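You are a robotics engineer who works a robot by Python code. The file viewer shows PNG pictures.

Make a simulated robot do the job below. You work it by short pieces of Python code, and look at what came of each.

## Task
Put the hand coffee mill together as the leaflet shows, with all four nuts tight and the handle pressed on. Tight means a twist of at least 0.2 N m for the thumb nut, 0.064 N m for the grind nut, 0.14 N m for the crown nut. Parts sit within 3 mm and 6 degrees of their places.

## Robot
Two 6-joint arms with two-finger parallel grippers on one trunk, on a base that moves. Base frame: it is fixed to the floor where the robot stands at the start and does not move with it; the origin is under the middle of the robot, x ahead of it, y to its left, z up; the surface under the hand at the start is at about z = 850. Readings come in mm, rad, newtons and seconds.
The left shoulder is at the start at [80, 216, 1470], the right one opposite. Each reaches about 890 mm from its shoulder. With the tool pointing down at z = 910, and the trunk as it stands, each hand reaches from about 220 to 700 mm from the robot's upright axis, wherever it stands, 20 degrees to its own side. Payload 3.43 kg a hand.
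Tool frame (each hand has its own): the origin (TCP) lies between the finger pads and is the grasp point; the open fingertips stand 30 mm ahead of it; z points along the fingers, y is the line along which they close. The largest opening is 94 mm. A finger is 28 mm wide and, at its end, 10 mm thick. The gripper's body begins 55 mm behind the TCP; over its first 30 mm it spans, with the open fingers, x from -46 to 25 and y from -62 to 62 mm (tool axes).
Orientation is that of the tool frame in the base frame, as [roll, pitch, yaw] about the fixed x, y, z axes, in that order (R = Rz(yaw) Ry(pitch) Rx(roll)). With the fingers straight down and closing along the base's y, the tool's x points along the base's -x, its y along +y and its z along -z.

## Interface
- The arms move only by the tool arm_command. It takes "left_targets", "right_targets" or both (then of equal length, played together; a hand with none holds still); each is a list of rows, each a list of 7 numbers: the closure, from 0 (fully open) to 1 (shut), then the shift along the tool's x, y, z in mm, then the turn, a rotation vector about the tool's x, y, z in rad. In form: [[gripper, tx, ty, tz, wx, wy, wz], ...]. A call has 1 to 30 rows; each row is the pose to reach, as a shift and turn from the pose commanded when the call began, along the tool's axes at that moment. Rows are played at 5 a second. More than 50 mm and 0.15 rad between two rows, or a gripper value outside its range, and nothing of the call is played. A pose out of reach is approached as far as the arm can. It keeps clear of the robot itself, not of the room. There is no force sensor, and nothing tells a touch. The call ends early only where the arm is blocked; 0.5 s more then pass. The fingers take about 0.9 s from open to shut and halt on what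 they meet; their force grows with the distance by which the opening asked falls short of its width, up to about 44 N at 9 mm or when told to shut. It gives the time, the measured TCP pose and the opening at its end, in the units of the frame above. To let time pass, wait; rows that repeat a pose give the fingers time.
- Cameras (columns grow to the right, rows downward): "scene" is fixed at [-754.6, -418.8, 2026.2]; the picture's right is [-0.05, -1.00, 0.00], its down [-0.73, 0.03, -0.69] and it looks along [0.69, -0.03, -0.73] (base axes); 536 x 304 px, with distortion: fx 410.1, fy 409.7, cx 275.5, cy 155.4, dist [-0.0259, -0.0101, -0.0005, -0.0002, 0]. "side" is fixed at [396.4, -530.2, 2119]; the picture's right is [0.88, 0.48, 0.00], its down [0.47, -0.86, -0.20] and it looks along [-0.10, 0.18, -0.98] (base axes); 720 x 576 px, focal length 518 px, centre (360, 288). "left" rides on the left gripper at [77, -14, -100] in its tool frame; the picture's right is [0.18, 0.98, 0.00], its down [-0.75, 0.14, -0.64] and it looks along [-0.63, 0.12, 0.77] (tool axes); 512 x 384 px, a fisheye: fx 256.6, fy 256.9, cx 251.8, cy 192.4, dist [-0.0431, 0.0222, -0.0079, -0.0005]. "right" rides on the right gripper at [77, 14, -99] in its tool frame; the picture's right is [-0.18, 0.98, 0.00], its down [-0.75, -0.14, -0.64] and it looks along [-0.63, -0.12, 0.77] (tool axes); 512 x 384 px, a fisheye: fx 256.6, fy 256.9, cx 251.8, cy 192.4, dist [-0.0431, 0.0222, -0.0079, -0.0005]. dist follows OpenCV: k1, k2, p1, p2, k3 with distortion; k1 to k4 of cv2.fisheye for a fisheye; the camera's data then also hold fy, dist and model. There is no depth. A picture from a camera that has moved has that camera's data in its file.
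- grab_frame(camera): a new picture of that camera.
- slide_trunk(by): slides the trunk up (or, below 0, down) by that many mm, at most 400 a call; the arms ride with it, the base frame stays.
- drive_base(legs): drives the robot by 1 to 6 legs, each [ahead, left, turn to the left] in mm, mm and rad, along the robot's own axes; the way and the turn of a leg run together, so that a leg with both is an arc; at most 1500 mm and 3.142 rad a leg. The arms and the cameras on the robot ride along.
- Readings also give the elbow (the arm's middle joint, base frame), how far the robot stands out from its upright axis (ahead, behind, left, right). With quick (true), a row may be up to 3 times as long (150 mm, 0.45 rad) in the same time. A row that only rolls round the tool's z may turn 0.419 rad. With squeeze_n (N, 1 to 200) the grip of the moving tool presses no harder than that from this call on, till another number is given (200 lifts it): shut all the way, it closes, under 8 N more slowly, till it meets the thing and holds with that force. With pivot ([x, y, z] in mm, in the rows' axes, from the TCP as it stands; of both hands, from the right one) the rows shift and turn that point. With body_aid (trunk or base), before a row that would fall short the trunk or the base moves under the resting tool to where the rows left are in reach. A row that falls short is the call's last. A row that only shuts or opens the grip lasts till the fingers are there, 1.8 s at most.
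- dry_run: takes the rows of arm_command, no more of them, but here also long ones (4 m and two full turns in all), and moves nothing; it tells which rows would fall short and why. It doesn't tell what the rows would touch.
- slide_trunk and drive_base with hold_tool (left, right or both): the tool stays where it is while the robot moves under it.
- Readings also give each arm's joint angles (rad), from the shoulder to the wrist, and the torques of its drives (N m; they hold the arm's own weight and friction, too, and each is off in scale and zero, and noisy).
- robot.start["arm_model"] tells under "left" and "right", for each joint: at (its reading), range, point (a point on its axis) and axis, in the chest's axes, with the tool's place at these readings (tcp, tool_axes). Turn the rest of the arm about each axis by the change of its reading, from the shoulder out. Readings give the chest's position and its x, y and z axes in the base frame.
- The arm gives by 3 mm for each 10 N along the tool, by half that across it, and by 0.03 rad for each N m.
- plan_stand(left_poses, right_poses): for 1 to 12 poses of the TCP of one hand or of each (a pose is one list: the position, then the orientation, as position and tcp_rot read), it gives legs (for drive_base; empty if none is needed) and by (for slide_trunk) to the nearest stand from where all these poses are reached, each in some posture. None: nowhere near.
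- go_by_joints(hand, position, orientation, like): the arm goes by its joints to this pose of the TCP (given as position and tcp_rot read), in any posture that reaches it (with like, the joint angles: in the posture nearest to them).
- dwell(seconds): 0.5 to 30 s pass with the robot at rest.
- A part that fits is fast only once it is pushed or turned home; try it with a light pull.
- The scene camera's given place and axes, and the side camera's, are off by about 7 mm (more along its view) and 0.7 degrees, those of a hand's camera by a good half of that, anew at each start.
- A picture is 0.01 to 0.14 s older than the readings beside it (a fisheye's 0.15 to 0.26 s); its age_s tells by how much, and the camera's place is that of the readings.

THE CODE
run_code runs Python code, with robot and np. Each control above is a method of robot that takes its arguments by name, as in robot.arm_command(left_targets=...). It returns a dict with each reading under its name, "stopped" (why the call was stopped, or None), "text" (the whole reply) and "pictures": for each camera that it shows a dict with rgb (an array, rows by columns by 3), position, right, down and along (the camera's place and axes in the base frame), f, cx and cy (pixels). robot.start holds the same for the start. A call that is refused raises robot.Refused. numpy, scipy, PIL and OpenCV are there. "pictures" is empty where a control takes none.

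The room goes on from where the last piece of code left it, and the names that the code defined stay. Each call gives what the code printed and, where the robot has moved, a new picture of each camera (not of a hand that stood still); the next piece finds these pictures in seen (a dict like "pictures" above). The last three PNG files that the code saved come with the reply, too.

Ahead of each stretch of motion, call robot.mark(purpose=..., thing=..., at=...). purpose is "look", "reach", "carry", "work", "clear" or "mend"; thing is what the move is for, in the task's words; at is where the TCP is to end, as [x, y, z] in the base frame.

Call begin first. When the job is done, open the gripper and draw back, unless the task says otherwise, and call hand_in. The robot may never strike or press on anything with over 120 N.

Request:
begin()

```text
The code runs in /workdir/runs/start0.
time: 0.0
left_position: [607.4, -10.5, 1098.5]
left_tcp_rot: [-3.141, -0.001, -3.141]
left_width: 93.9
left_joint angles: [-0.403, 0.714, 0.0, 1.239, 0.0, -1.953, 0.403]
left_joint torques: [-1.02, 19.06, 0.76, 7.14, 0.11, 0.21, 0.1]
left_elbow: [324.4, 108.6, 1218.5]
right_position: [357.0, -400.4, 999.4]
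right_tcp_rot: [3.14, 0.0, -3.141]
right_width: 94.2
right_joint angles: [0.592, -0.023, 0.0, 2.023, 0.0, -2.0, -0.592]
right_joint torques: [0.17, 8.01, -0.15, 6.45, -0.01, -0.01, -0.01]
right_elbow: [105.2, -231.2, 1105.9]
trunk travel left (down, up): [-801.0, 39.0]
robot x, y, heading: [-2.3, 1.6, -0.006]
stands out: [658.0, 338.0, 307.0, 463.0]
chest position: [0.9, 0.5, 1469.2]
chest axes: [[1.0, 0.0, -0.0002], [0.0, 1.0, 0.0001], [0.0002, -0.0001, 1.0]]
at 0 s; pictures: scene, right, left, side
```

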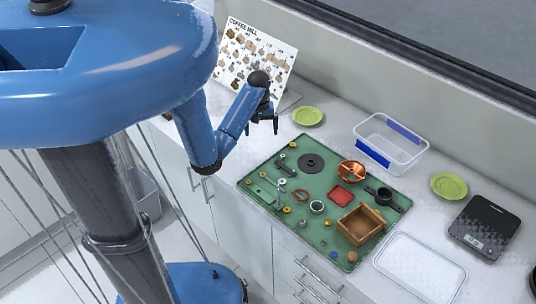

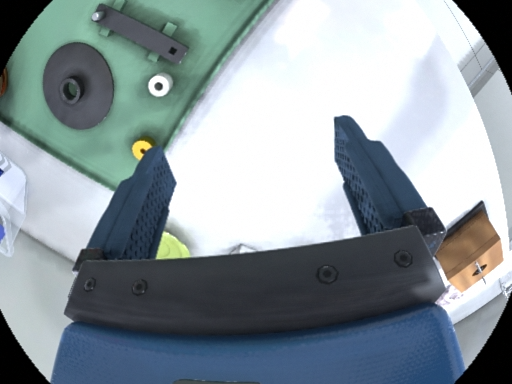

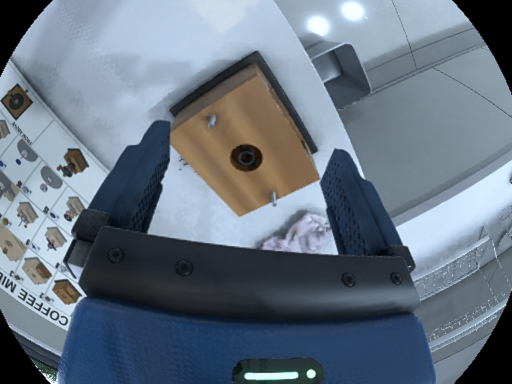

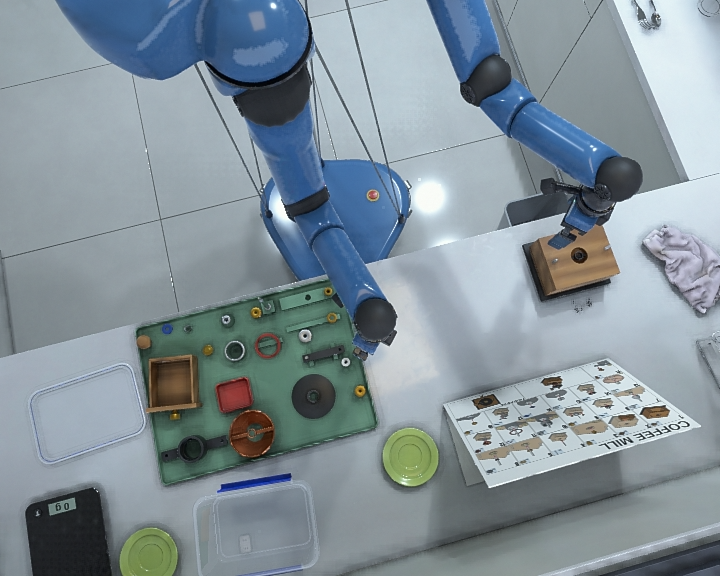

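```python
from PIL import Image
import cv2, json
print(robot.start.keys())
for k,v in robot.start['pictures'].items():
    print(k,{a:(b if a!='rgb' else b.shape) for a,b in v.items()})
print(robot.start['arm_model'])
def crop(img,x0,y0,x1,y1,s,name,rot=None):
    im=Image.fromarray(img[y0:y1,x0:x1]).resize((int((x1-x0)*s),int((y1-y0)*s)),Image.LANCZOS)
    if rot: im=im.rotate(rot,expand=True,resample=Image.BICUBIC)
    im.save(name)
P=robot.start['pictures']
crop(P['side']['rgb'],430,345,710,500,5,'a.png',180)
crop(P['side']['rgb'],120,265,400,495,5,'b.png')
crop(P['scene']['rgb'],200,0,320,125,8,'c.png')
```

```text
dict_keys(['stopped', 'text', 'time', 'left_position', 'left_tcp_rot', 'left_width', 'left_joint angles', 'left_joint torques', 'left_elbow', 'right_position', 'right_tcp_rot', 'right_width', 'right_joint angles', 'right_joint torques', 'right_elbow', 'trunk travel left (down, up)', 'robot x, y, heading', 'stands out', 'chest position', 'chest axes', 'pictures', 'arm_model'])
scene {'position': array([-754.6, -418.8, 2026.2]), 'right': array([-0.0471, -0.9989,  0.    ]), 'down': array([-0.7269,  0.0343, -0.6859]), 'along': array([ 0.6851, -0.0323, -0.7277]), 'f': 410.1, 'cx': 275.5, 'cy': 155.4, 'fy': 409.7, 'dist': array([-0.0259, -0.0101, -0.0005, -0.0002,  0.    ]), 'model': 'radial', 'age_s': 0.071, 'rgb': (304, 536, 3)}
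right {'position': array([ 279.2, -389.1, 1098.9]), 'right': array([ 1.843e-01,  9.829e-01, -4.000e-04]), 'down': array([ 0.753 , -0.1409,  0.6428]), 'along': array([ 0.6318, -0.1188, -0.766 ]), 'f': 256.6, 'cx': 251.8, 'cy': 192.4, 'fy': 256.9, 'dist': array([-0.0431,  0.0222, -0.0079, -0.0005]), 'model': 'fisheye', 'age_s': 0.16, 'rgb': (384, 512, 3)}
left {'position': array([ 531.9,  -25.3, 1199.1]), 'right': array([-0.1831,  0.9831,  0.0011]), 'down': array([0.7536, 0.1396, 0.6423]), 'along': array([ 0.6313,  0.1185, -0.7664]), 'f': 256.6, 'cx': 251.8, 'cy': 192.4, 'fy': 256.9, 'dist': array([-0.0431,  0.0222, -0.0079, -0.0005]), 'model': 'fisheye', 'age_s': 0.23, 'rgb': (384, 512, 3)}
side {'position': array([ 396.4, -530.2, 2119. ]), 'right': array([0.8789, 0.477 , 0.    ]), 'down': array([ 0.4673, -0.861 , -0.2007]), 'along': array([-0.0957,  0.1764, -0.9797]), 'f': 517.8, 'cx': 360.0, 'cy': 288.0, 'age_s': 0.093, 'rgb': (576, 720, 3)}
{'left': {'at': [-0.40387, 0.71454, 0.0, 1.23883, -0.00017, -1.95337, 0.40352], 'range': [[-1.8675, 1.8675], [-1.15192, 2.16421], [0.0, 0.0], [0.03491, 2.56563], [-2.86234, 2.86234], [-2.00713, 2.00713], [-3.00197, 3.00197]], 'point': [[79.6, 215.8, 102.1], [79.7, 215.8, 0.2], [145.2, 187.8, -81.9], [323.8, 111.4, -249.3], [423.2, 69.0, -245.7], [607.4, -9.8, -165.0], [607.4, -9.8, -235.0]], 'axis': [[-0.0002, 0.0001, 1.0], [-0.393, -0.9196, 0.0], [0.0, 0.0, 0.0], [-0.393, -0.9196, 0.0], [-0.853, 0.3645, -0.3735], [-0.3929, -0.9196, -0.0001], [-0.0003, 0.0, 1.0]], 'slides': [False, False, False, False, False, False, False], 'tcp': [607.5, -9.8, -370.0], 'tool_axes': [[-1.0, 0.0003, -0.0003], [0.0003, 1.0, 0.0], [0.0003, 0.0, -1.0]]}, 'right': {'at': [0.59167, -0.02356, 0.0, 2.02353, -0.00017, -1.99997, -0.59149], 'range': [[-1.8675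, 1.8675], [-1.15192, 2.16421], [0.0, 0.0], [0.03491, 2.56563], [-2.86234, 2.86234], [-2.00713, 2.00713], [-3.00197, 3.00197]], 'point': [[79.6, -215.5, 102.1], [79.7, -215.5, 0.2], [77.6, -214.1, -108.5], [103.4, -231.4, -363.0], [192.9, -291.5, -354.3], [355.8, -401.0, -264.4], [355.8, -401.1, -334.4]], 'axis': [[0.0002, -0.0001, -1.0], [-0.5577, -0.83, -0.0001], [0.0, 0.0, 0.0], [-0.5577, -0.83, -0.0001], [0.7546, -0.5071, 0.4164], [-0.5578, -0.83, 0.0], [0.0002, -0.0002, -1.0]], 'slides': [False, False, False, False, False, False, False], 'tcp': [355.9, -401.1, -469.4], 'tool_axes': [[-1.0, 0.0001, -0.0002], [0.0001, 1.0, -0.0002], [0.0002, -0.0002, -1.0]]}}
at 0 s; pictures: a.png, b.png, c.png
```

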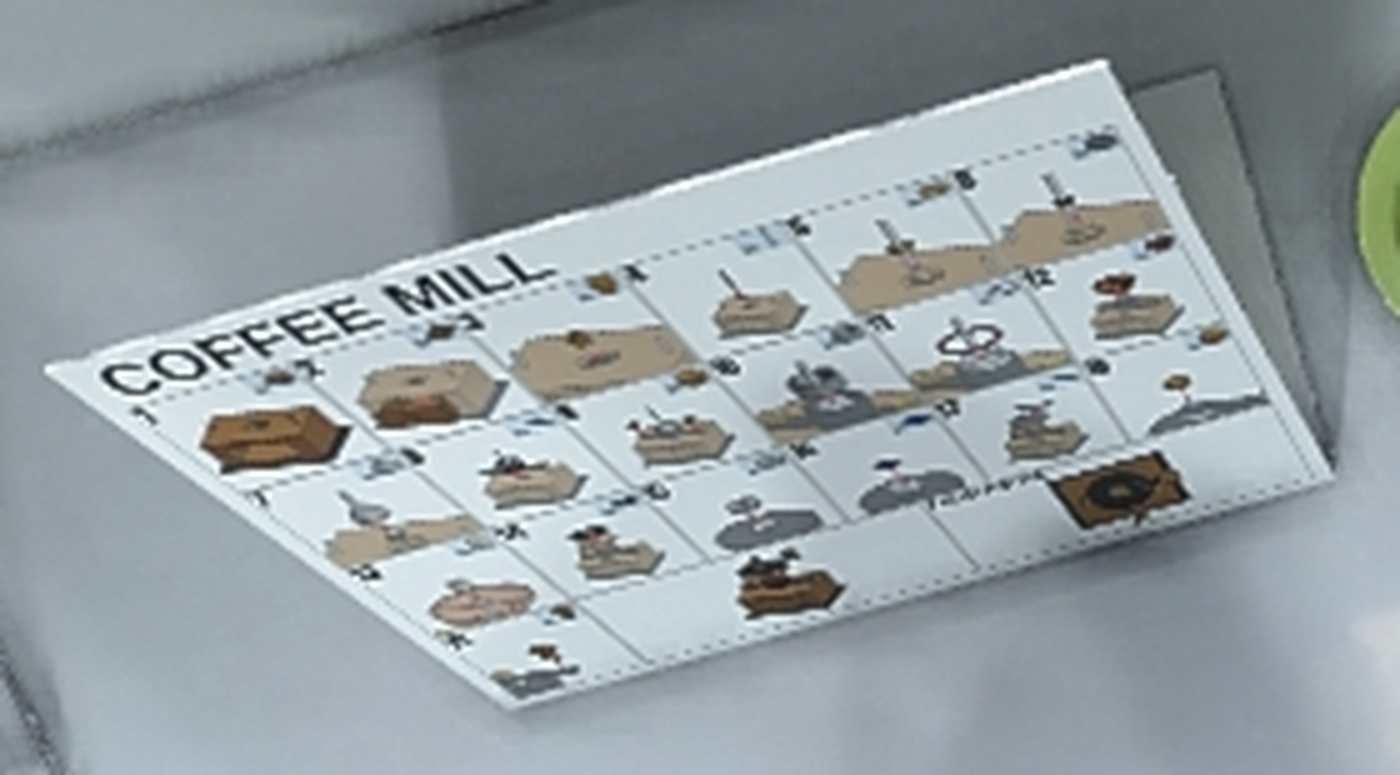

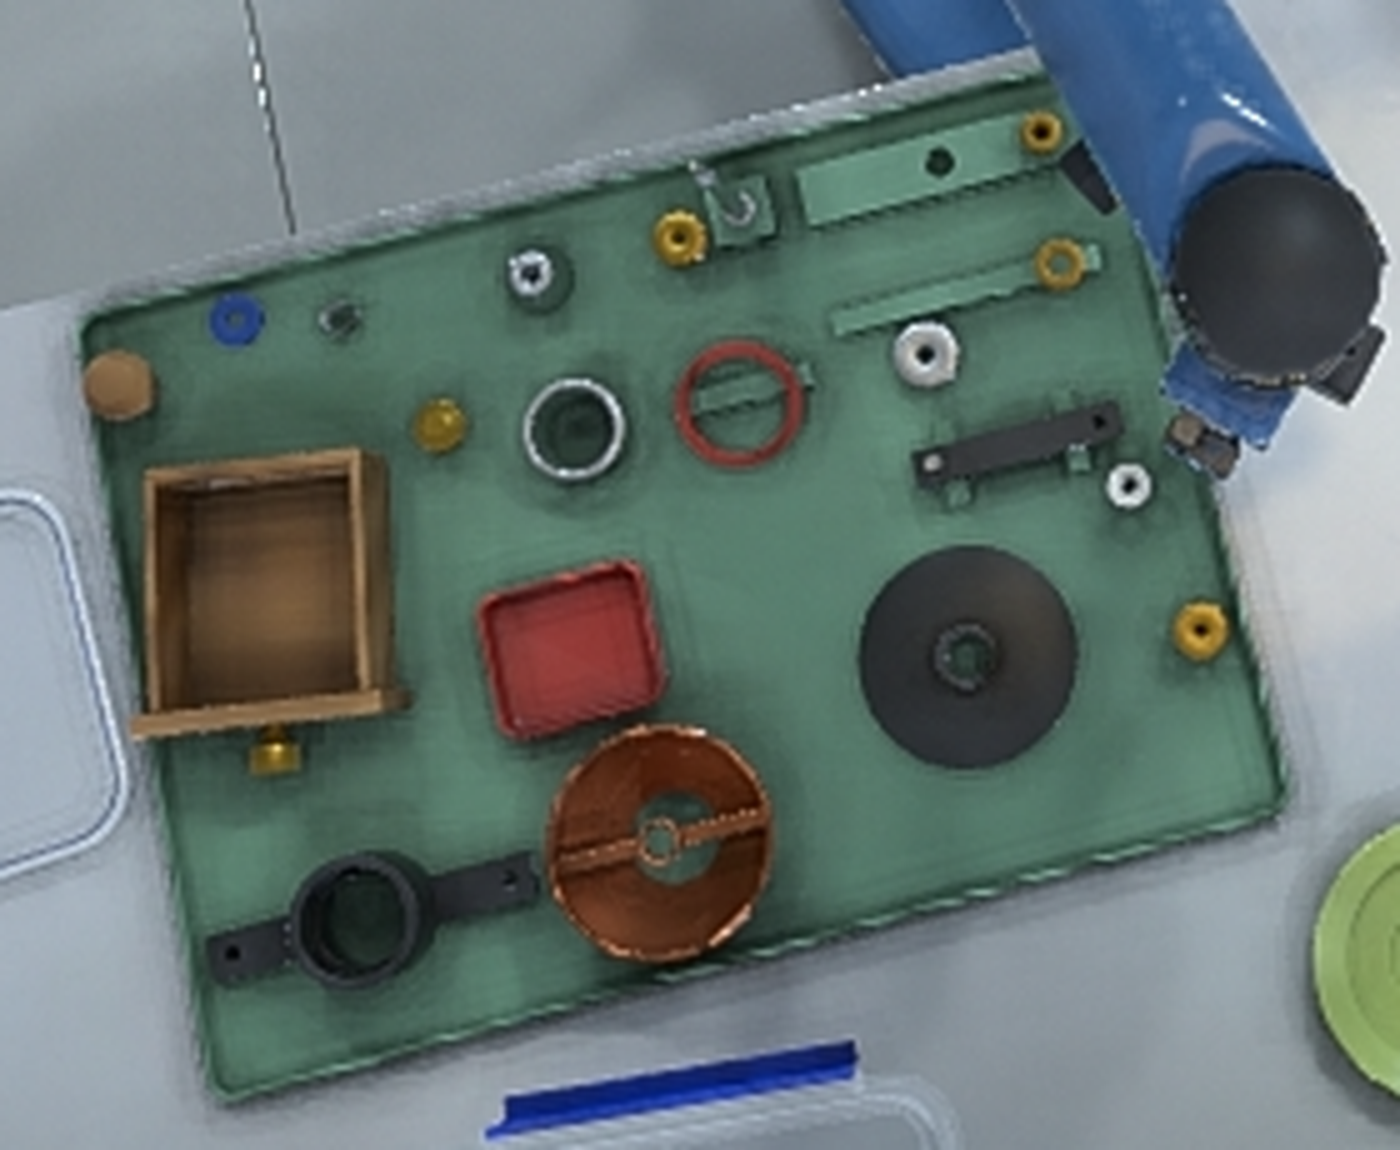

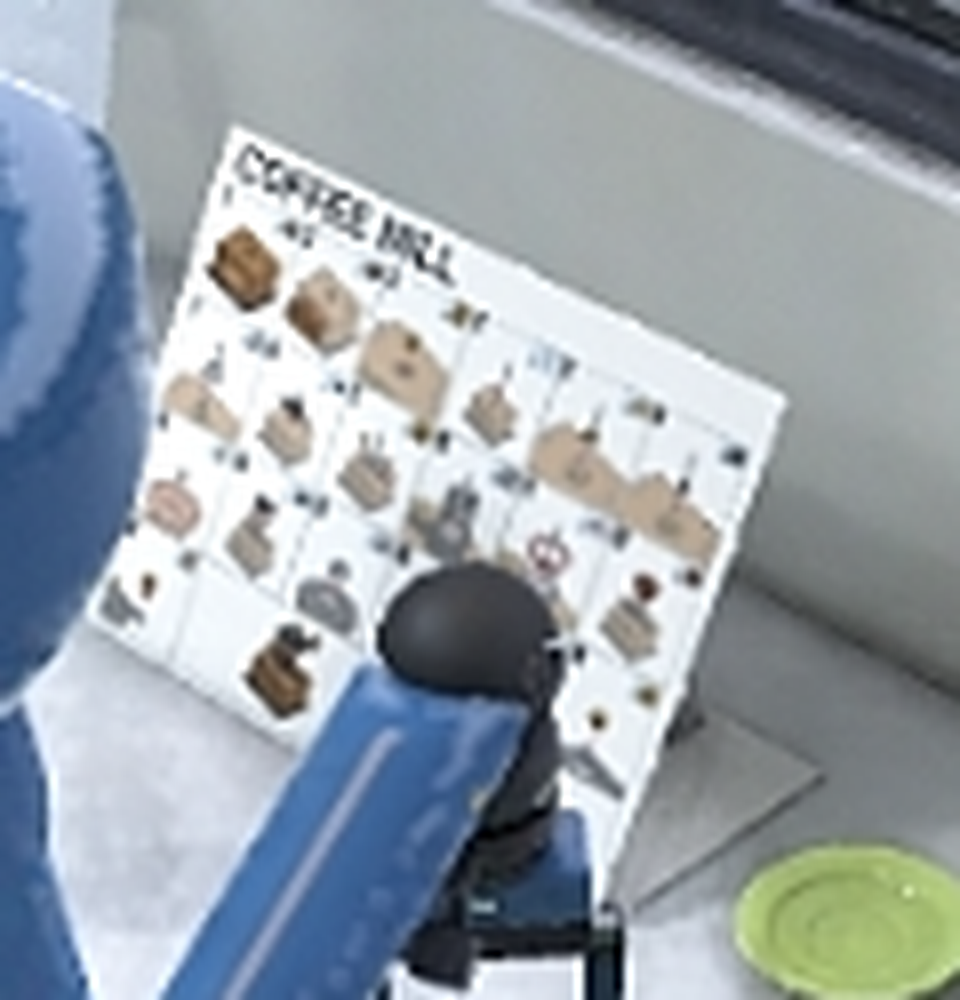

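```python
from scipy.spatial.transform import Rotation as Rot
from scipy.optimize import least_squares
np.set_printoptions(precision=2,suppress=True,linewidth=160)
def camR(c):
    R=np.array([c['right'],c['down'],c['along']],float)
    u,s,vt=np.linalg.svd(R); return u@vt
def proj(c,X):
    X=np.asarray(X,float); sh=X.shape[:-1]
    p=(X.reshape(-1,3)-c['position'])@camR(c).T
    f=c['f']; fy=c.get('fy',f); m=c.get('model')
    if m=='fisheye':
        r=np.hypot(p[:,0],p[:,1])+1e-12; th=np.arctan2(r,p[:,2]); k=c['dist']
        td=th*(1+k[0]*th**2+k[1]*th**4+k[2]*th**6+k[3]*th**8)
        td=np.where(th>1.35,9,td)
        x=p[:,0]/r*td; y=p[:,1]/r*td
    else:
        x=p[:,0]/p[:,2]; y=p[:,1]/p[:,2]
        if m=='radial':
            k1,k2,p1,p2,k3=c['dist']; r2=x*x+y*y; g=1+k1*r2+k2*r2**2+k3*r2**3
            x,y=x*g+2*p1*x*y+p2*(r2+2*x*x), y*g+p1*(r2+2*y*y)+2*p2*x*y
    return np.stack([f*x+c['cx'],fy*y+c['cy']],-1).reshape(sh+(2,))
def ray(c,uv):
    uv=np.asarray(uv,float); sh=uv.shape[:-1]; uv=uv.reshape(-1,2)
    f=c['f']; fy=c.get('fy',f); m=c.get('model')
    x=(uv[:,0]-c['cx'])/f; y=(uv[:,1]-c['cy'])/fy
    if m=='fisheye':
        td=np.hypot(x,y)+1e-12; th=td.copy(); k=c['dist']
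        for i in range(30): th=td/(1+k[0]*th**2+k[1]*th**4+k[2]*th**6+k[3]*th**8)
        d=np.stack([x/td*np.sin(th),y/td*np.sin(th),np.cos(th)],-1)
    else:
        if m=='radial':
            k1,k2,p1,p2,k3=c['dist']; x0,y0=x.copy(),y.copy()
            for i in range(20):
                r2=x*x+y*y; g=1+k1*r2+k2*r2**2+k3*r2**3
                x,y=(x0-2*p1*x*y-p2*(r2+2*x*x))/g,(y0-p1*(r2+2*y*y)-2*p2*x*y)/g
        d=np.stack([x,y,np.ones_like(x)],-1); d/=np.linalg.norm(d,axis=1)[:,None]
    return (d@camR(c)).reshape(sh+(3,))
def onz(c,uv,z):
    d=ray(c,uv); t=(z-c['position'][2])/d[...,2]
    return c['position']+d*t[...,None]
def tri(obs):
    A=np.zeros((3,3)); b=np.zeros(3)
    for c,uv in obs:
        d=ray(c,uv); M=np.eye(3)-np.outer(d,d); A+=M; b+=M@c['position']
    X=np.linalg.solve(A,b)
    return X,[np.round(proj(c,X)-np.array(uv),1) for c,uv in obs]
def warp(c,O,U,V,w,h,s):
    # pixel (i,j) -> O+U*i/s+V*j/s
    i,j=np.meshgrid(np.arange(int(w*s)),np.arange(int(h*s)))
    X=np.asarray(O,float)+i[...,None]/s*np.asarray(U,float)+j[...,None]/s*np.asarray(V,float)
    uv=proj(c,X).astype(np.float32)
    return cv2.remap(c['rgb'],uv[...,0],uv[...,1],cv2.INTER_CUBIC)
def top(c,x0,x1,y0,y1,z,s,grid=50):
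    im=warp(c,[x0,y1,z],[1,0,0],[0,-1,0],x1-x0,y1-y0,s).copy()
    if grid:
        for x in np.arange(np.ceil(x0/grid)*grid,x1,grid):
            for y in np.arange(np.ceil(y0/grid)*grid,y1,grid):
                cv2.drawMarker(im,(int(round((x-x0)*s)),int(round((y1-y)*s))),(255,0,255),cv2.MARKER_CROSS,7,1)
            cv2.putText(im,str(int(x)),(int((x-x0)*s)-12,12),0,0.4,(255,0,255),1)
        for y in np.arange(np.ceil(y0/grid)*grid,y1,grid):
            cv2.putText(im,str(int(y)),(0,int((y1-y)*s)+4),0,0.4,(255,0,255),1)
    return im
def sv(im,n): Image.fromarray(im).save(n)
sv(top(P['side'],-400,1200,-1200,400,850,0.8,100),'a.png')
sv(top(P['scene'],-400,1200,-1200,400,850,0.8,100),'b.png')
crop(P['left']['rgb'],0,0,512,384,2.5,'c.png')
```

```text
at 0 s; pictures: a.png, b.png, c.png
```

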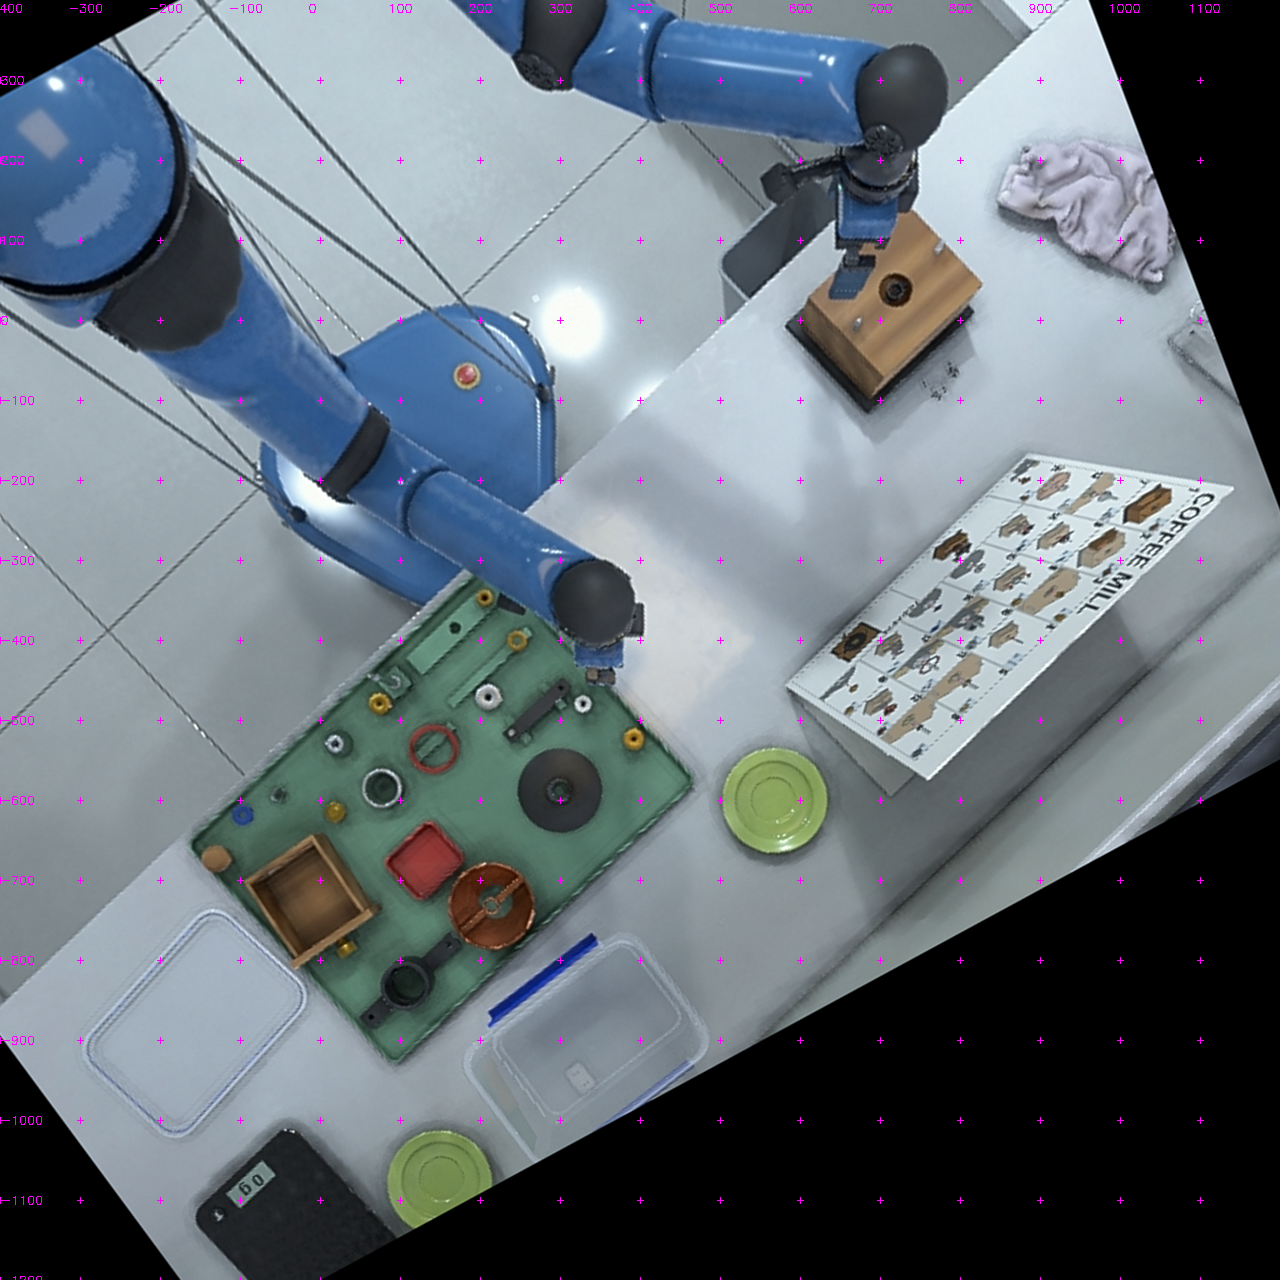

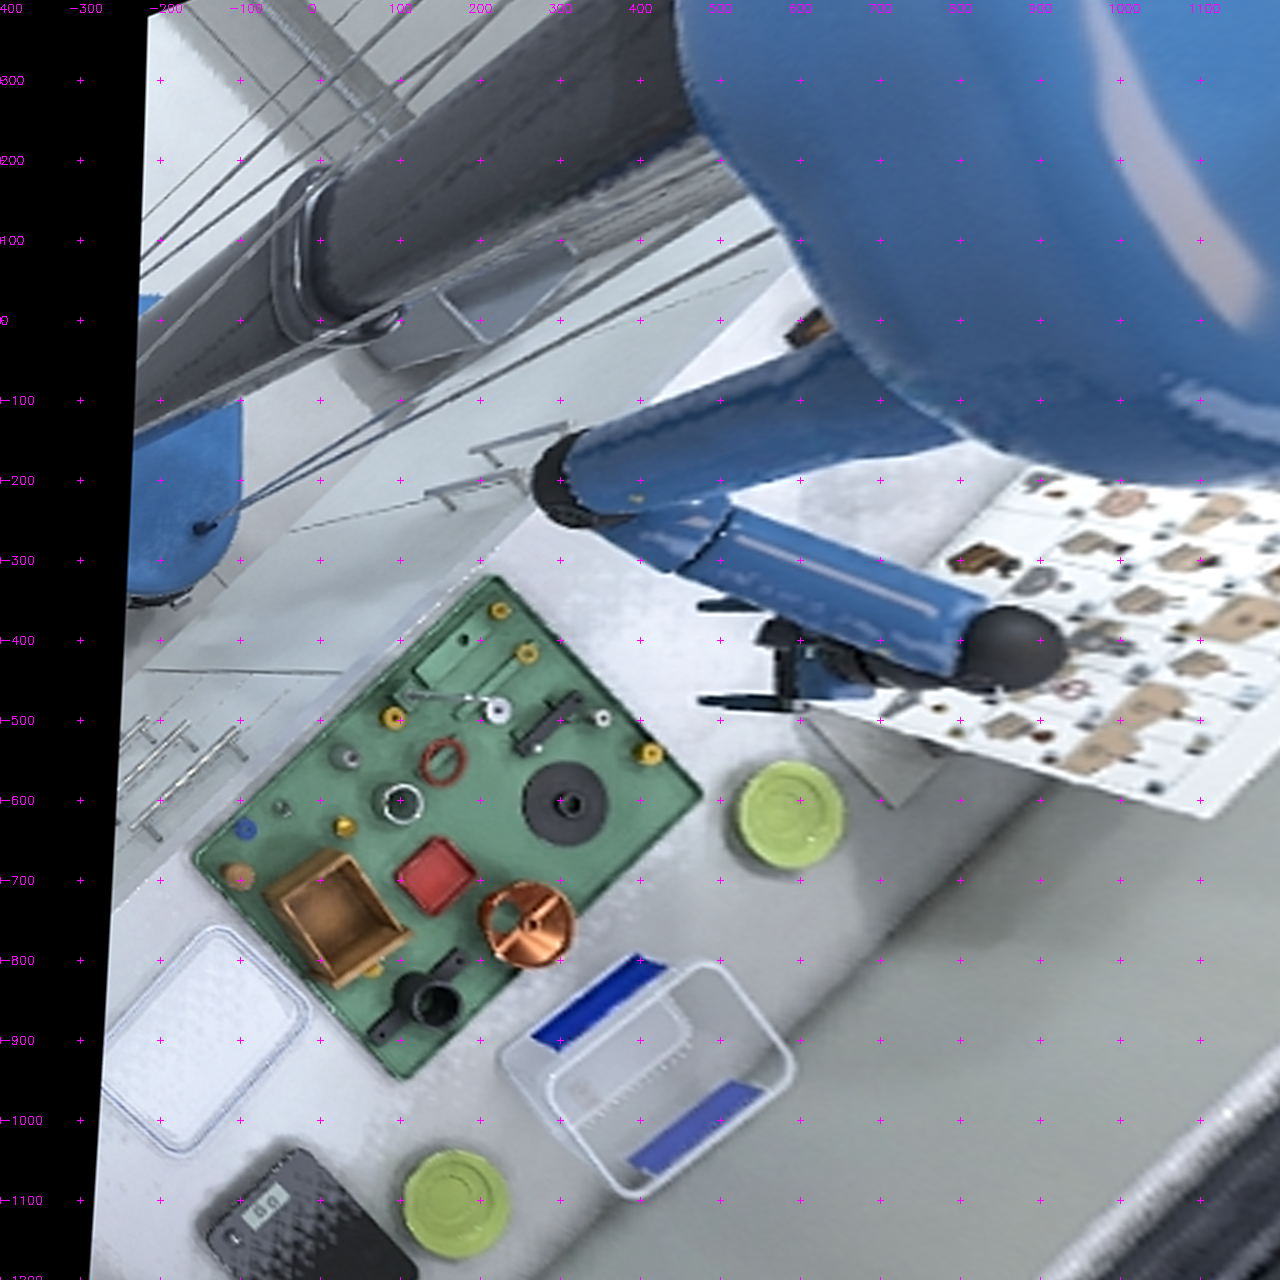

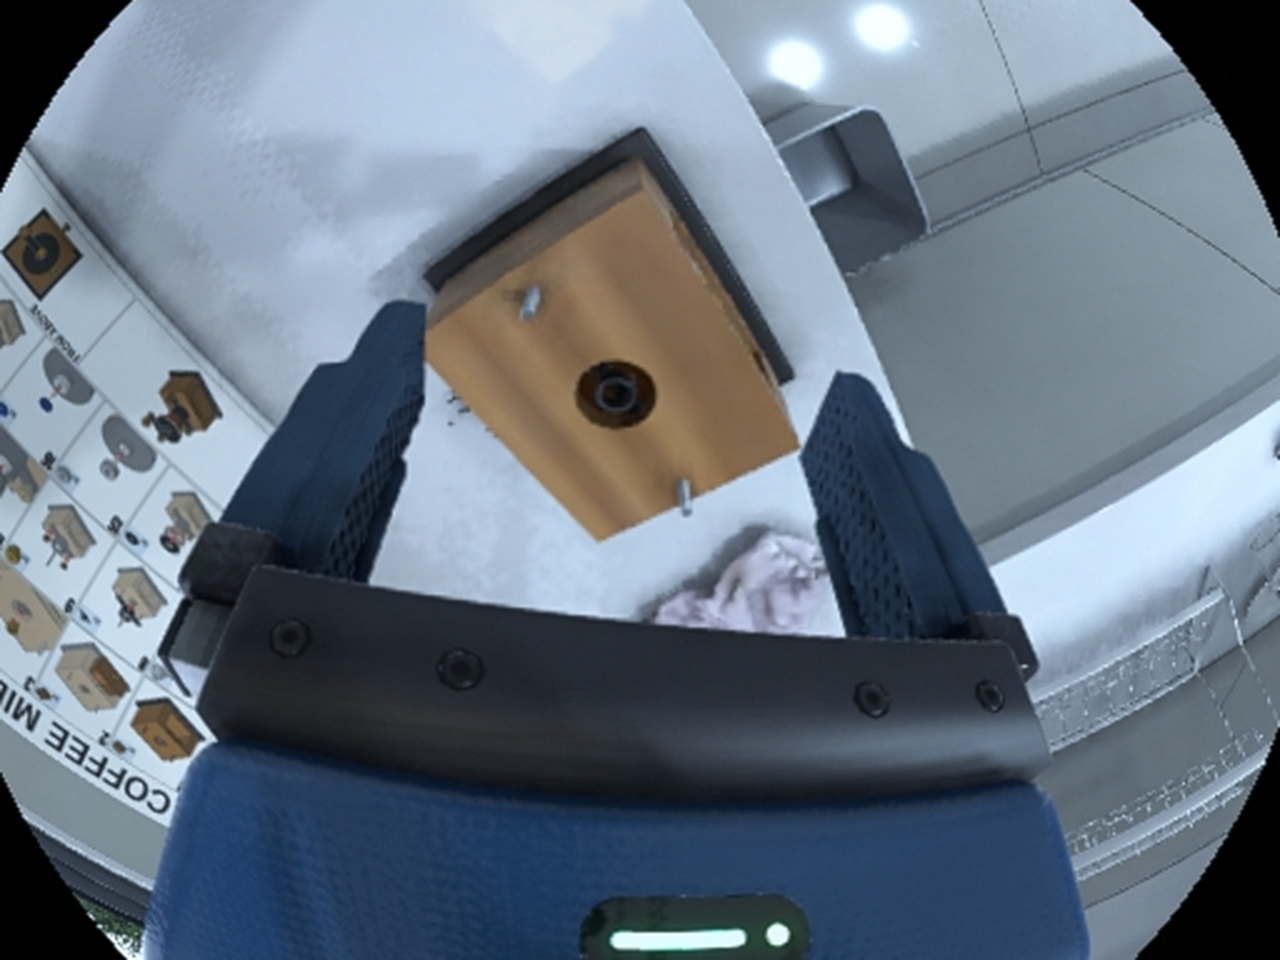

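```python
sv(top(P['side'],-500,800,-600,700,230,0.8,100),'a.png')
crop(P['scene']['rgb'],120,130,400,304,4.5,'b.png')
crop(P['side']['rgb'],490,170,660,330,7,'c.png')
S,C,L=P['side'],P['scene'],P['left']
# leaflet corners
print(tri([(S,(710-45/5,500-370/5)),(C,(200+233/8,125/8))]))
print(tri([(S,(710-1105/5,500-60/5)),(C,(200+788/8,398/8))]))
print(tri([(S,(710-1335/5,500-475/5)),(C,(200+605/8,920/8))]))
print(onz(S,(710-1335/5,500-475/5),850),onz(S,(710-510/5,500-712/5),850))
```

```text
(array([ 984.87, -283.85, 1115.43]), [array([-2.3,  3. ]), array([-1.5, -0.4])])
(array([ 683.63, -572.55, 1116.69]), [array([-2. ,  3.3]), array([-1.7, -0.1])])
(array([ 579.47, -470.54,  864.63]), [array([-2.8,  4.2]), array([-2.7, -0.3])])
[ 583.04 -458.02  850.  ] [ 885.59 -165.72  850.  ]
at 0 s; pictures: a.png, b.png, c.png
```

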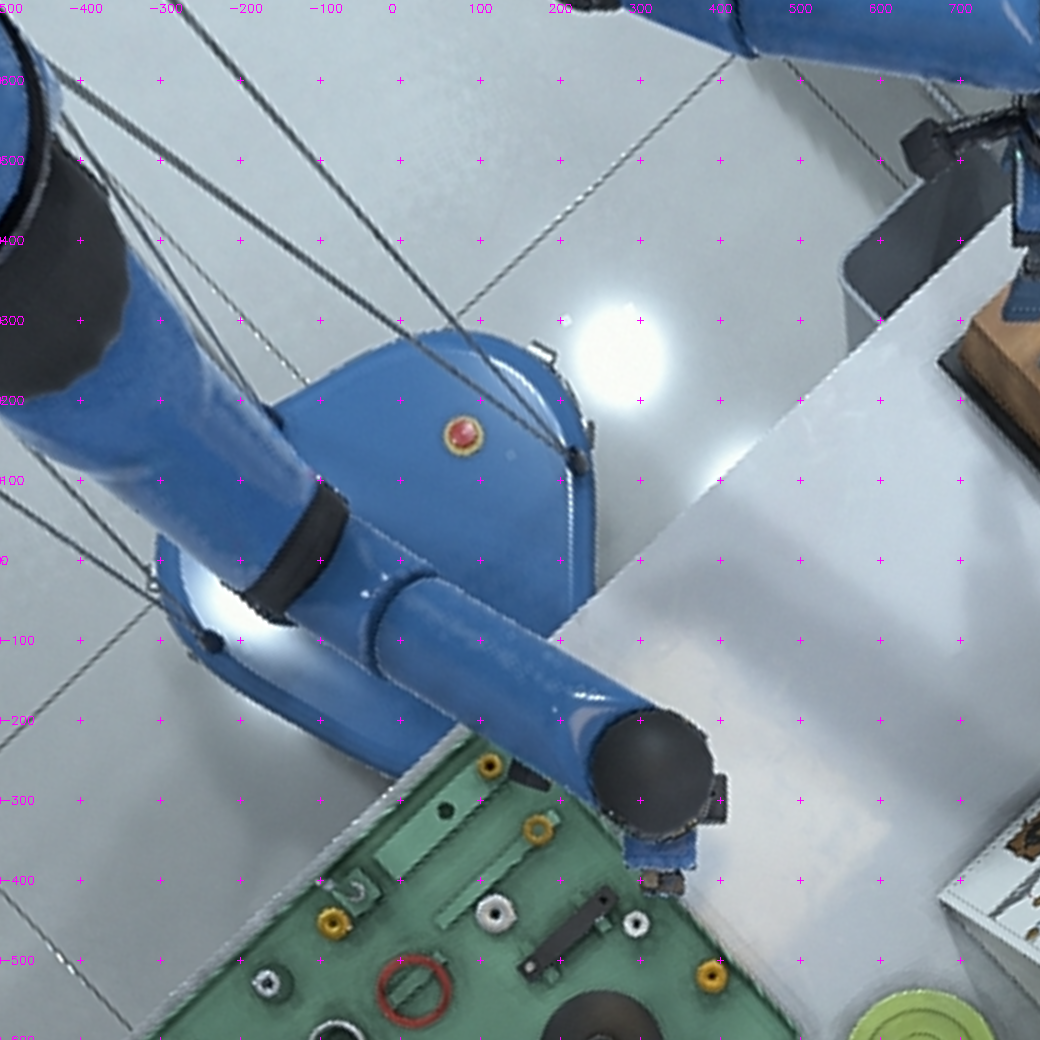

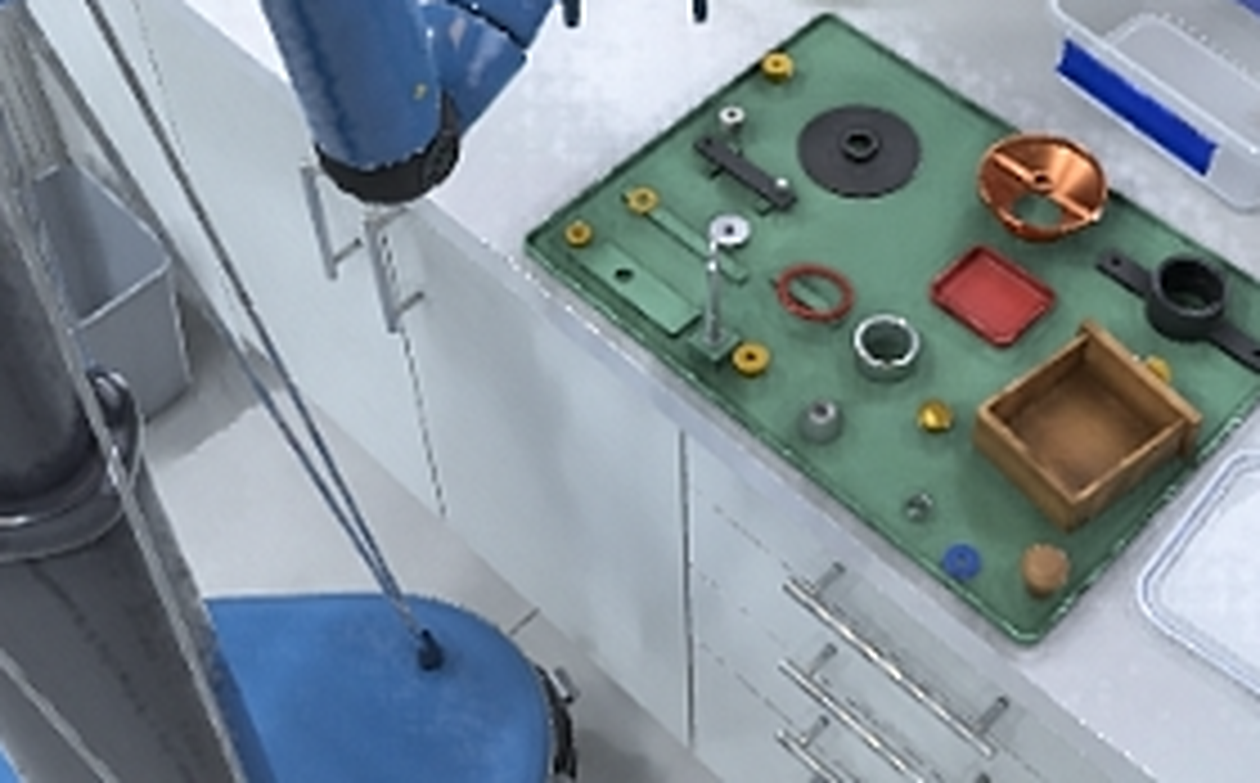

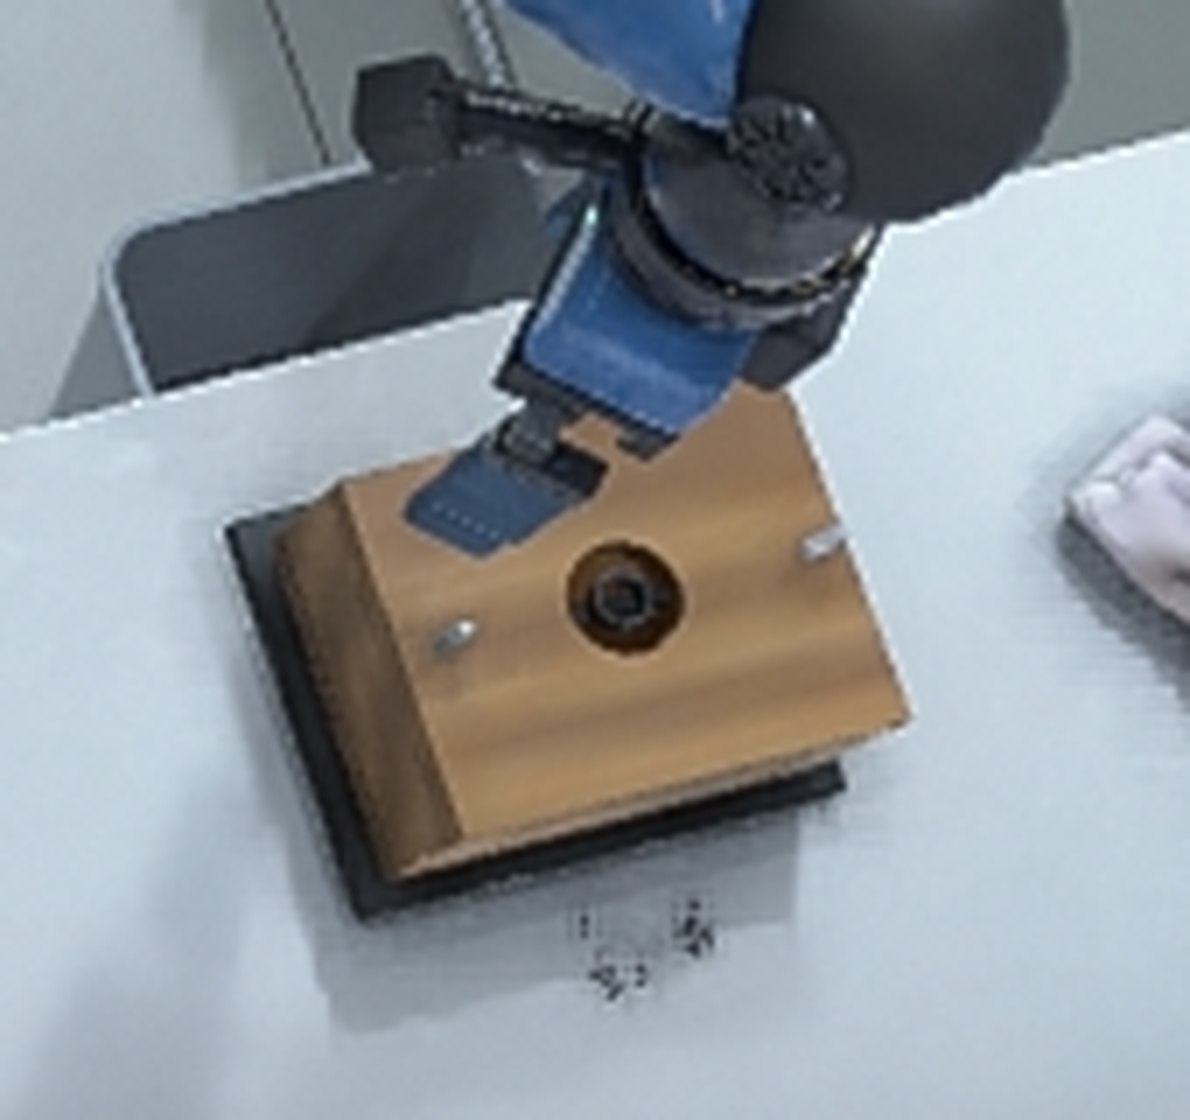

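```python
AM=robot.start['arm_model']
def fk(h,q):
    m=AM[h]; R=np.eye(3); t=np.zeros(3); pts=[]
    for i in range(7):
        a=np.array(m['axis'][i],float); p=np.array(m['point'][i],float)
        pts.append(R@p+t)
        if np.linalg.norm(a)<.5: continue
        Ri=Rot.from_rotvec(a/np.linalg.norm(a)*(q[i]-m['at'][i])).as_matrix()
        t=t+R@(p-Ri@p); R=R@Ri
    return R@np.array(m['tcp'])+t, R@np.array(m['tool_axes']).T, pts
def ik(h,p,R,q0,chest):
    cp,cR=chest
    pl=cR.T@(np.asarray(p,float)-cp); Rl=cR.T@R
    idx=[0,1,3,4,5,6]; rg=np.array(AM[h]['range'])[idx]
    def f(x):
        q=np.zeros(7); q[idx]=x; a,b,_=fk(h,q)
        return np.r_[a-pl,200*Rot.from_matrix(b@Rl.T).as_rotvec()]
    r=least_squares(f,np.clip(np.array(q0)[idx],rg[:,0]+1e-3,rg[:,1]-1e-3),bounds=(rg[:,0],rg[:,1]))
    q=np.zeros(7); q[idx]=r.x
    return q,np.linalg.norm(r.fun)
def Rz(a): return Rot.from_euler('z',a,degrees=True).as_matrix()
def Rdown(a):
    # fingers down; a = direction (deg) from the camera side toward the TCP (0 = as at the start)
    return Rz(a)@np.diag([-1.,1,-1])
CA=42.6
U=np.array([np.cos(np.radians(CA)),np.sin(np.radians(CA)),0]); N=np.array([U[1],-U[0],0]); Z=np.array([0,0,1.])
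print(tri([(S,(490+625/7,170+597/7)),(L,(615/2.5,394/2.5))]))
print(tri([(S,(490+468/7,170+630/7)),(L,(529/2.5,312/2.5))]))
print(tri([(S,(490+345/7,170+482/7)),(L,(638/2.5,160/2.5))]))
print(tri([(S,(490+910/7,170+715/7)),(L,(601/2.5,541/2.5))]))
print(tri([(S,(490+224/7,170+525/7)),(L,(645/2.5,127/2.5))]))
parts=dict(drawer=(0,-715),bush=(22,-612),shaft=(100,-455),washer=(246,-400),spring=(-48,-594),cone=(24,-530),housing=(112,-825),nutA=(76,-480),nutB=(391,-523),crown=(207,-349),ring=(80,-585),red=(145,-535),hopper=(220,-725),white=(328,-480),lid=(300,-588),gnut=(211,-471),blue=(-92,-618),crank=(270,-490),knob=(-118,-670))
for hd,uu,nn,zc in [(-15,140,15,1420),(-20,140,20,1420),(-10,120,15,1420)]:
    c=(U*uu+N*nn+Z*zc,Rz(hd)); print('---',hd,c[0])
    for k,(x,y) in list(parts.items())+[('mill',(690,-8))]:
        out=[]
        for z in ([885,1020] if k!='mill' else [900,1000,1130]):
            q,e=ik('right',[x,y,z],Rdown(-60),[0.6,0.3,0,1.5,0,-1.8,0],c); out.append(f"{q[[0,1,3,5]]} e={e:.0f}")
        print(k,*out)
```

```text
(array([698.31,  -0.64, 933.83]), [array([-0.5,  0.2]), array([0.5, 0.7])])
(array([651.24, -45.29, 955.14]), [array([-0.6,  0. ]), array([0.4, 1.2])])
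(array([589.41, -11.98, 940.46]), [array([-3.5, -1.3]), array([-1.1,  7.8])])
(array([799.71,   8.1 , 933.17]), [array([-0.2,  0.1]), array([0.2, 0.2])])
(array([579.67,  -8.05, 852.8 ]), [array([-0.5, -0.2]), array([-0.2,  1. ])])
--- -15 [ 113.21   83.72 1420.  ]
drawer [ 1.54  0.78  0.59 -1.37] e=0 [ 1.54  0.73  1.11 -1.84] e=0
bush [ 1.55  0.35  1.32 -1.68] e=0 [ 1.55  0.4   1.65 -2.01] e=13
shaft [ 1.42 -0.12  1.91 -1.79] e=0 [ 1.42 -0.11  2.28 -2.01] e=37
washer [ 0.9  -0.21  2.   -1.79] e=0 [ 0.9  -0.21  2.37 -2.01] e=36
spring [ 1.7   0.37  1.3  -1.67] e=0 [ 1.7   0.42  1.63 -2.01] e=12
cone [ 1.59  0.12  1.64 -1.76] e=0 [ 1.59  0.15  1.99 -2.01] e=31
housing [ 1.34  0.99  0.22 -1.04] e=54 [ 1.34  1.18  0.22 -1.34] e=17
nutA [ 1.48 -0.04  1.83 -1.79] e=0 [ 1.48 -0.03  2.19 -2.01] e=37
nutB [ 0.71  0.28  1.43 -1.71] e=0 [ 0.71  0.33  1.76 -2.01] e=20
crown [ 0.97 -0.39  2.13 -1.75] e=0 [ 0.97 -0.39  2.52 -2.01] e=30
ring [ 1.43  0.24  1.48 -1.73] e=0 [ 1.43  0.28  1.82 -2.01] e=23
red [ 1.28  0.1   1.68 -1.77] e=0 [ 1.28  0.12  2.02 -2.01] e=33
hopper [ 1.16  0.79  0.58 -1.37] e=0 [ 1.16  0.73  1.11 -1.84] e=0
white [ 0.78  0.09  1.69 -1.77] e=0 [ 0.78  0.11  2.04 -2.01] e=33
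lid [ 0.95  0.33  1.36 -1.69] e=0 [ 0.95  0.38  1.69 -2.01] e=16
gnut [ 1.08 -0.06  1.85 -1.79] e=0 [ 1.08 -0.05  2.21 -2.01] e=37
blue [ 1.76  0.5   1.09 -1.59] e=0 [ 1.76  0.54  1.45 -1.99] e=0
crank [ 0.93  0.04  1.74 -1.78] e=0 [ 0.93  0.06  2.09 -2.01] e=35
knob [ 1.76  0.76  0.63 -1.39] e=0 [ 1.76  0.72  1.13 -1.85] e=0
mill [-0.5   0.68  0.82 -1.51] e=0 [-0.5   0.68  1.15 -1.83] e=0 [-0.5   0.78  1.32 -2.01] e=33
--- -20 [ 116.59   80.04 1420.  ]
drawer [ 1.43  0.73  0.69 -1.42] e=0 [ 1.43  0.7   1.16 -1.87] e=0
bush [ 1.43  0.33  1.36 -1.69] e=0 [ 1.43  0.38  1.69 -2.01] e=16
shaft [ 1.28 -0.14  1.93 -1.79] e=0 [ 1.28 -0.13  2.3  -2.01] e=37
washer [ 0.75 -0.2   1.99 -1.79] e=0 [ 0.75 -0.2   2.36 -2.01] e=36
spring [ 1.58  0.34  1.35 -1.69] e=0 [ 1.58  0.38  1.68 -2.01] e=15
cone [ 1.46  0.1   1.67 -1.77] e=0 [ 1.46  0.12  2.02 -2.01] e=32
housing [ 1.23  0.99  0.22 -1.05] e=51 [ 1.23  1.18  0.22 -1.35] e=13
nutA [ 1.35 -0.06  1.85 -1.79] e=0 [ 1.35 -0.05  2.21 -2.01] e=37
nutB [ 0.59  0.3   1.4  -1.7 ] e=0 [ 0.59  0.34  1.73 -2.01] e=19
crown [ 0.8  -0.38  2.13 -1.75] e=0 [ 0.8  -0.38  2.51 -2.01] e=30
ring [ 1.31  0.23  1.51 -1.73] e=0 [ 1.31  0.26  1.84 -2.01] e=25
red [ 1.15  0.08  1.69 -1.77] e=0 [ 1.15  0.11  2.04 -2.01] e=33
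hopper [ 1.05  0.77  0.61 -1.38] e=0 [ 1.05  0.73  1.12 -1.85] e=0
white [ 0.65  0.1   1.67 -1.77] e=0 [ 0.65  0.12  2.02 -2.01] e=32
lid [ 0.83  0.34  1.35 -1.69] e=0 [ 0.83  0.38  1.68 -2.01] e=15
gnut [ 0.94 -0.06  1.85 -1.79] e=0 [ 0.94 -0.05  2.21 -2.01] e=37
blue [ 1.64  0.46  1.16 -1.62] e=0 [ 1.64  0.51  1.5  -2.01] e=1
crank [ 0.8   0.05  1.73 -1.78] e=0 [ 0.8   0.07  2.09 -2.01] e=34
knob [ 1.65  0.69  0.75 -1.45] e=0 [ 1.65  0.68  1.2  -1.88] e=0
mill [-0.59  0.78  0.65 -1.42] e=0 [-0.59  0.74  1.04 -1.78] e=0 [-0.59  0.85  1.21 -2.01] e=21
--- -10 [  98.48   70.18 1420.  ]
drawer [ 1.64  0.72  0.7  -1.43] e=0 [ 1.64  0.7   1.17 -1.87] e=0
bush [ 1.65  0.33  1.36 -1.69] e=0 [ 1.65  0.37  1.7  -2.01] e=16
shaft [ 1.53 -0.15  1.94 -1.79] e=0 [ 1.53 -0.14  2.31 -2.01] e=37
washer [ 0.99 -0.25  2.03 -1.78] e=0 [ 0.98 -0.25  2.4  -2.01] e=35
spring [ 1.8   0.34  1.34 -1.68] e=0 [ 1.8   0.39  1.67 -2.01] e=14
cone [ 1.7   0.1   1.67 -1.77] e=0 [ 1.7   0.12  2.02 -2.01] e=32
housing [ 1.44  0.99  0.22 -1.06] e=47 [ 1.44  1.18  0.22 -1.37] e=10
nutA [ 1.59 -0.07  1.86 -1.79] e=0 [ 1.59 -0.06  2.22 -2.01] e=37
nutB [ 0.8   0.25  1.47 -1.72] e=0 [ 0.8   0.29  1.81 -2.01] e=23
crown [ 1.06 -0.42  2.16 -1.74] e=0 [ 1.06 -0.42  2.54 -2.01] e=28
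ring [ 1.53  0.22  1.52 -1.74] e=0 [ 1.53  0.25  1.86 -2.01] e=26
red [ 1.38  0.07  1.71 -1.78] e=0 [ 1.38  0.08  2.06 -2.01] e=34
hopper [ 1.26  0.71  0.72 -1.43] e=0 [ 1.26  0.69  1.18 -1.87] e=0
white [ 0.87  0.05  1.73 -1.78] e=0 [ 0.87  0.07  2.08 -2.01] e=34
lid [ 1.04  0.3   1.41 -1.7 ] e=0 [ 1.04  0.34  1.74 -2.01] e=19
gnut [ 1.17 -0.09  1.88 -1.79] e=0 [ 1.17 -0.08  2.24 -2.01] e=37
blue [ 1.86  0.47  1.14 -1.61] e=0 [ 1.86  0.52  1.48 -2.01] e=0
crank [ 1.02  0.01  1.78 -1.79] e=0 [ 1.02  0.02  2.13 -2.01] e=36
knob [ 1.86  0.72  0.72 -1.43] e=0 [ 1.86  0.7   1.18 -1.87] e=0
mill [-0.44  0.67  0.84 -1.51] e=0 [-0.44  0.67  1.16 -1.83] e=0 [-0.44  0.77  1.34 -2.01] e=34
at 0 s; pictures: none, as the robot has not moved
```

```python
import pickle, copy
from scipy.spatial.transform import Slerp
def rpy(r): return Rot.from_euler('xyz',r).as_matrix()
def meas(r,h): return np.array(r[h+'_position'],float), rpy(r[h+'_tcp_rot'])
last=robot.start
cmd={h:meas(last,h) for h in ('left','right')}
grip={'left':0.,'right':0.}
LOG=[]; PICS=[]
def chest(r=None):
    r=r or last; return np.array(r['chest position'],float), np.array(r['chest axes'],float).T
def note(r):
    global last
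    last=r; LOG.append({k:v for k,v in r.items() if k!='pictures'})
def show(hs=('right',)):
    r=last
    for h in hs:
        p,R=meas(r,h); cp,cR=cmd[h]
        print(h,'t',r['time'],'p',p,'err',p-cp,'rot err',np.degrees(Rot.from_matrix(R@cR.T).as_rotvec()),'w',r[h+'_width'],'q',np.array(r[h+'_joint angles']),'chest z',r['chest position'][2],'stop',r['stopped'])
def snap(h,tag=''):
    r=robot.grab_frame(camera=h); c=r['pictures'][h]; c=dict(c); c['tag']=tag; c['cam']=h
    if h in cmd:
        rr=r if h+'_position' in r else last
        c['tcp']=meas(rr,h); c['cmd']=copy.deepcopy(cmd[h]); c['width']=rr[h+'_width']; c['q']=np.array(rr[h+'_joint angles']); c['chest']=chest(rr)
    PICS.append(c); c['id']=len(PICS)-1
    return c
r=robot.grab_frame(camera='right'); print(r['text']); print({k:v for k,v in r['pictures']['right'].items() if k!='rgb'})
for h in ('right','left','side','scene'): snap(h,'start')
tgt=U*135+N*20; th=np.radians(-15)
leg=Rz(7.5)@tgt/0.997
robot.mark(purpose='reach',thing='stand between the parts tray and the coffee mill',at=list(map(float,Rz(-15)@cmd['right'][0]+tgt)))
r=robot.drive_base(legs=[[float(leg[0]),float(leg[1]),float(th)]]); note(r); print(r['text'])
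cmd={h:meas(last,h) for h in ('left','right')}
for h in ('right','left','side','scene'): snap(h,'stand')
```

```text
taken
{'position': array([ 279.2, -389.1, 1098.9]), 'right': array([ 0.18,  0.98, -0.  ]), 'down': array([ 0.75, -0.14,  0.64]), 'along': array([ 0.63, -0.12, -0.77]), 'f': 256.6, 'cx': 251.8, 'cy': 192.4, 'fy': 256.9, 'dist': array([-0.04,  0.02, -0.01, -0.  ]), 'model': 'fisheye', 'age_s': 0.16}
time: 2.1
left_position: [698.1, -92.6, 1098.6]
left_tcp_rot: [3.141, -0.002, 2.876]
left_width: 93.9
left_joint angles: [-0.403, 0.714, 0.0, 1.239, 0.0, -1.953, 0.403]
left_joint torques: [-0.53, 19.48, 0.83, 6.93, 0.17, 0.17, 0.06]
left_elbow: [454.1, 98.1, 1221.6]
right_position: [351.2, -403.3, 999.4]
right_tcp_rot: [3.141, -0.002, 2.876]
right_width: 94.2
right_joint angles: [0.592, -0.023, 0.0, 2.023, 0.0, -2.0, -0.592]
right_joint torques: [-0.02, 8.25, -0.08, 6.6, -0.1, -0.06, 0.02]
right_elbow: [153.3, -174.4, 1107.7]
trunk travel left (down, up): [-801.0, 39.0]
robot x, y, heading: [112.5, 77.9, -0.265]
stands out: [659.0, 409.0, 360.0, 463.0]
chest position: [114.5, 76.3, 1468.9]
chest axes: [[0.9649, -0.2626, -0.0012], [0.2626, 0.9649, -0.0007], [0.0013, 0.0003, 1.0]]
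at 2 s; pictures: scene, right, left, side
```

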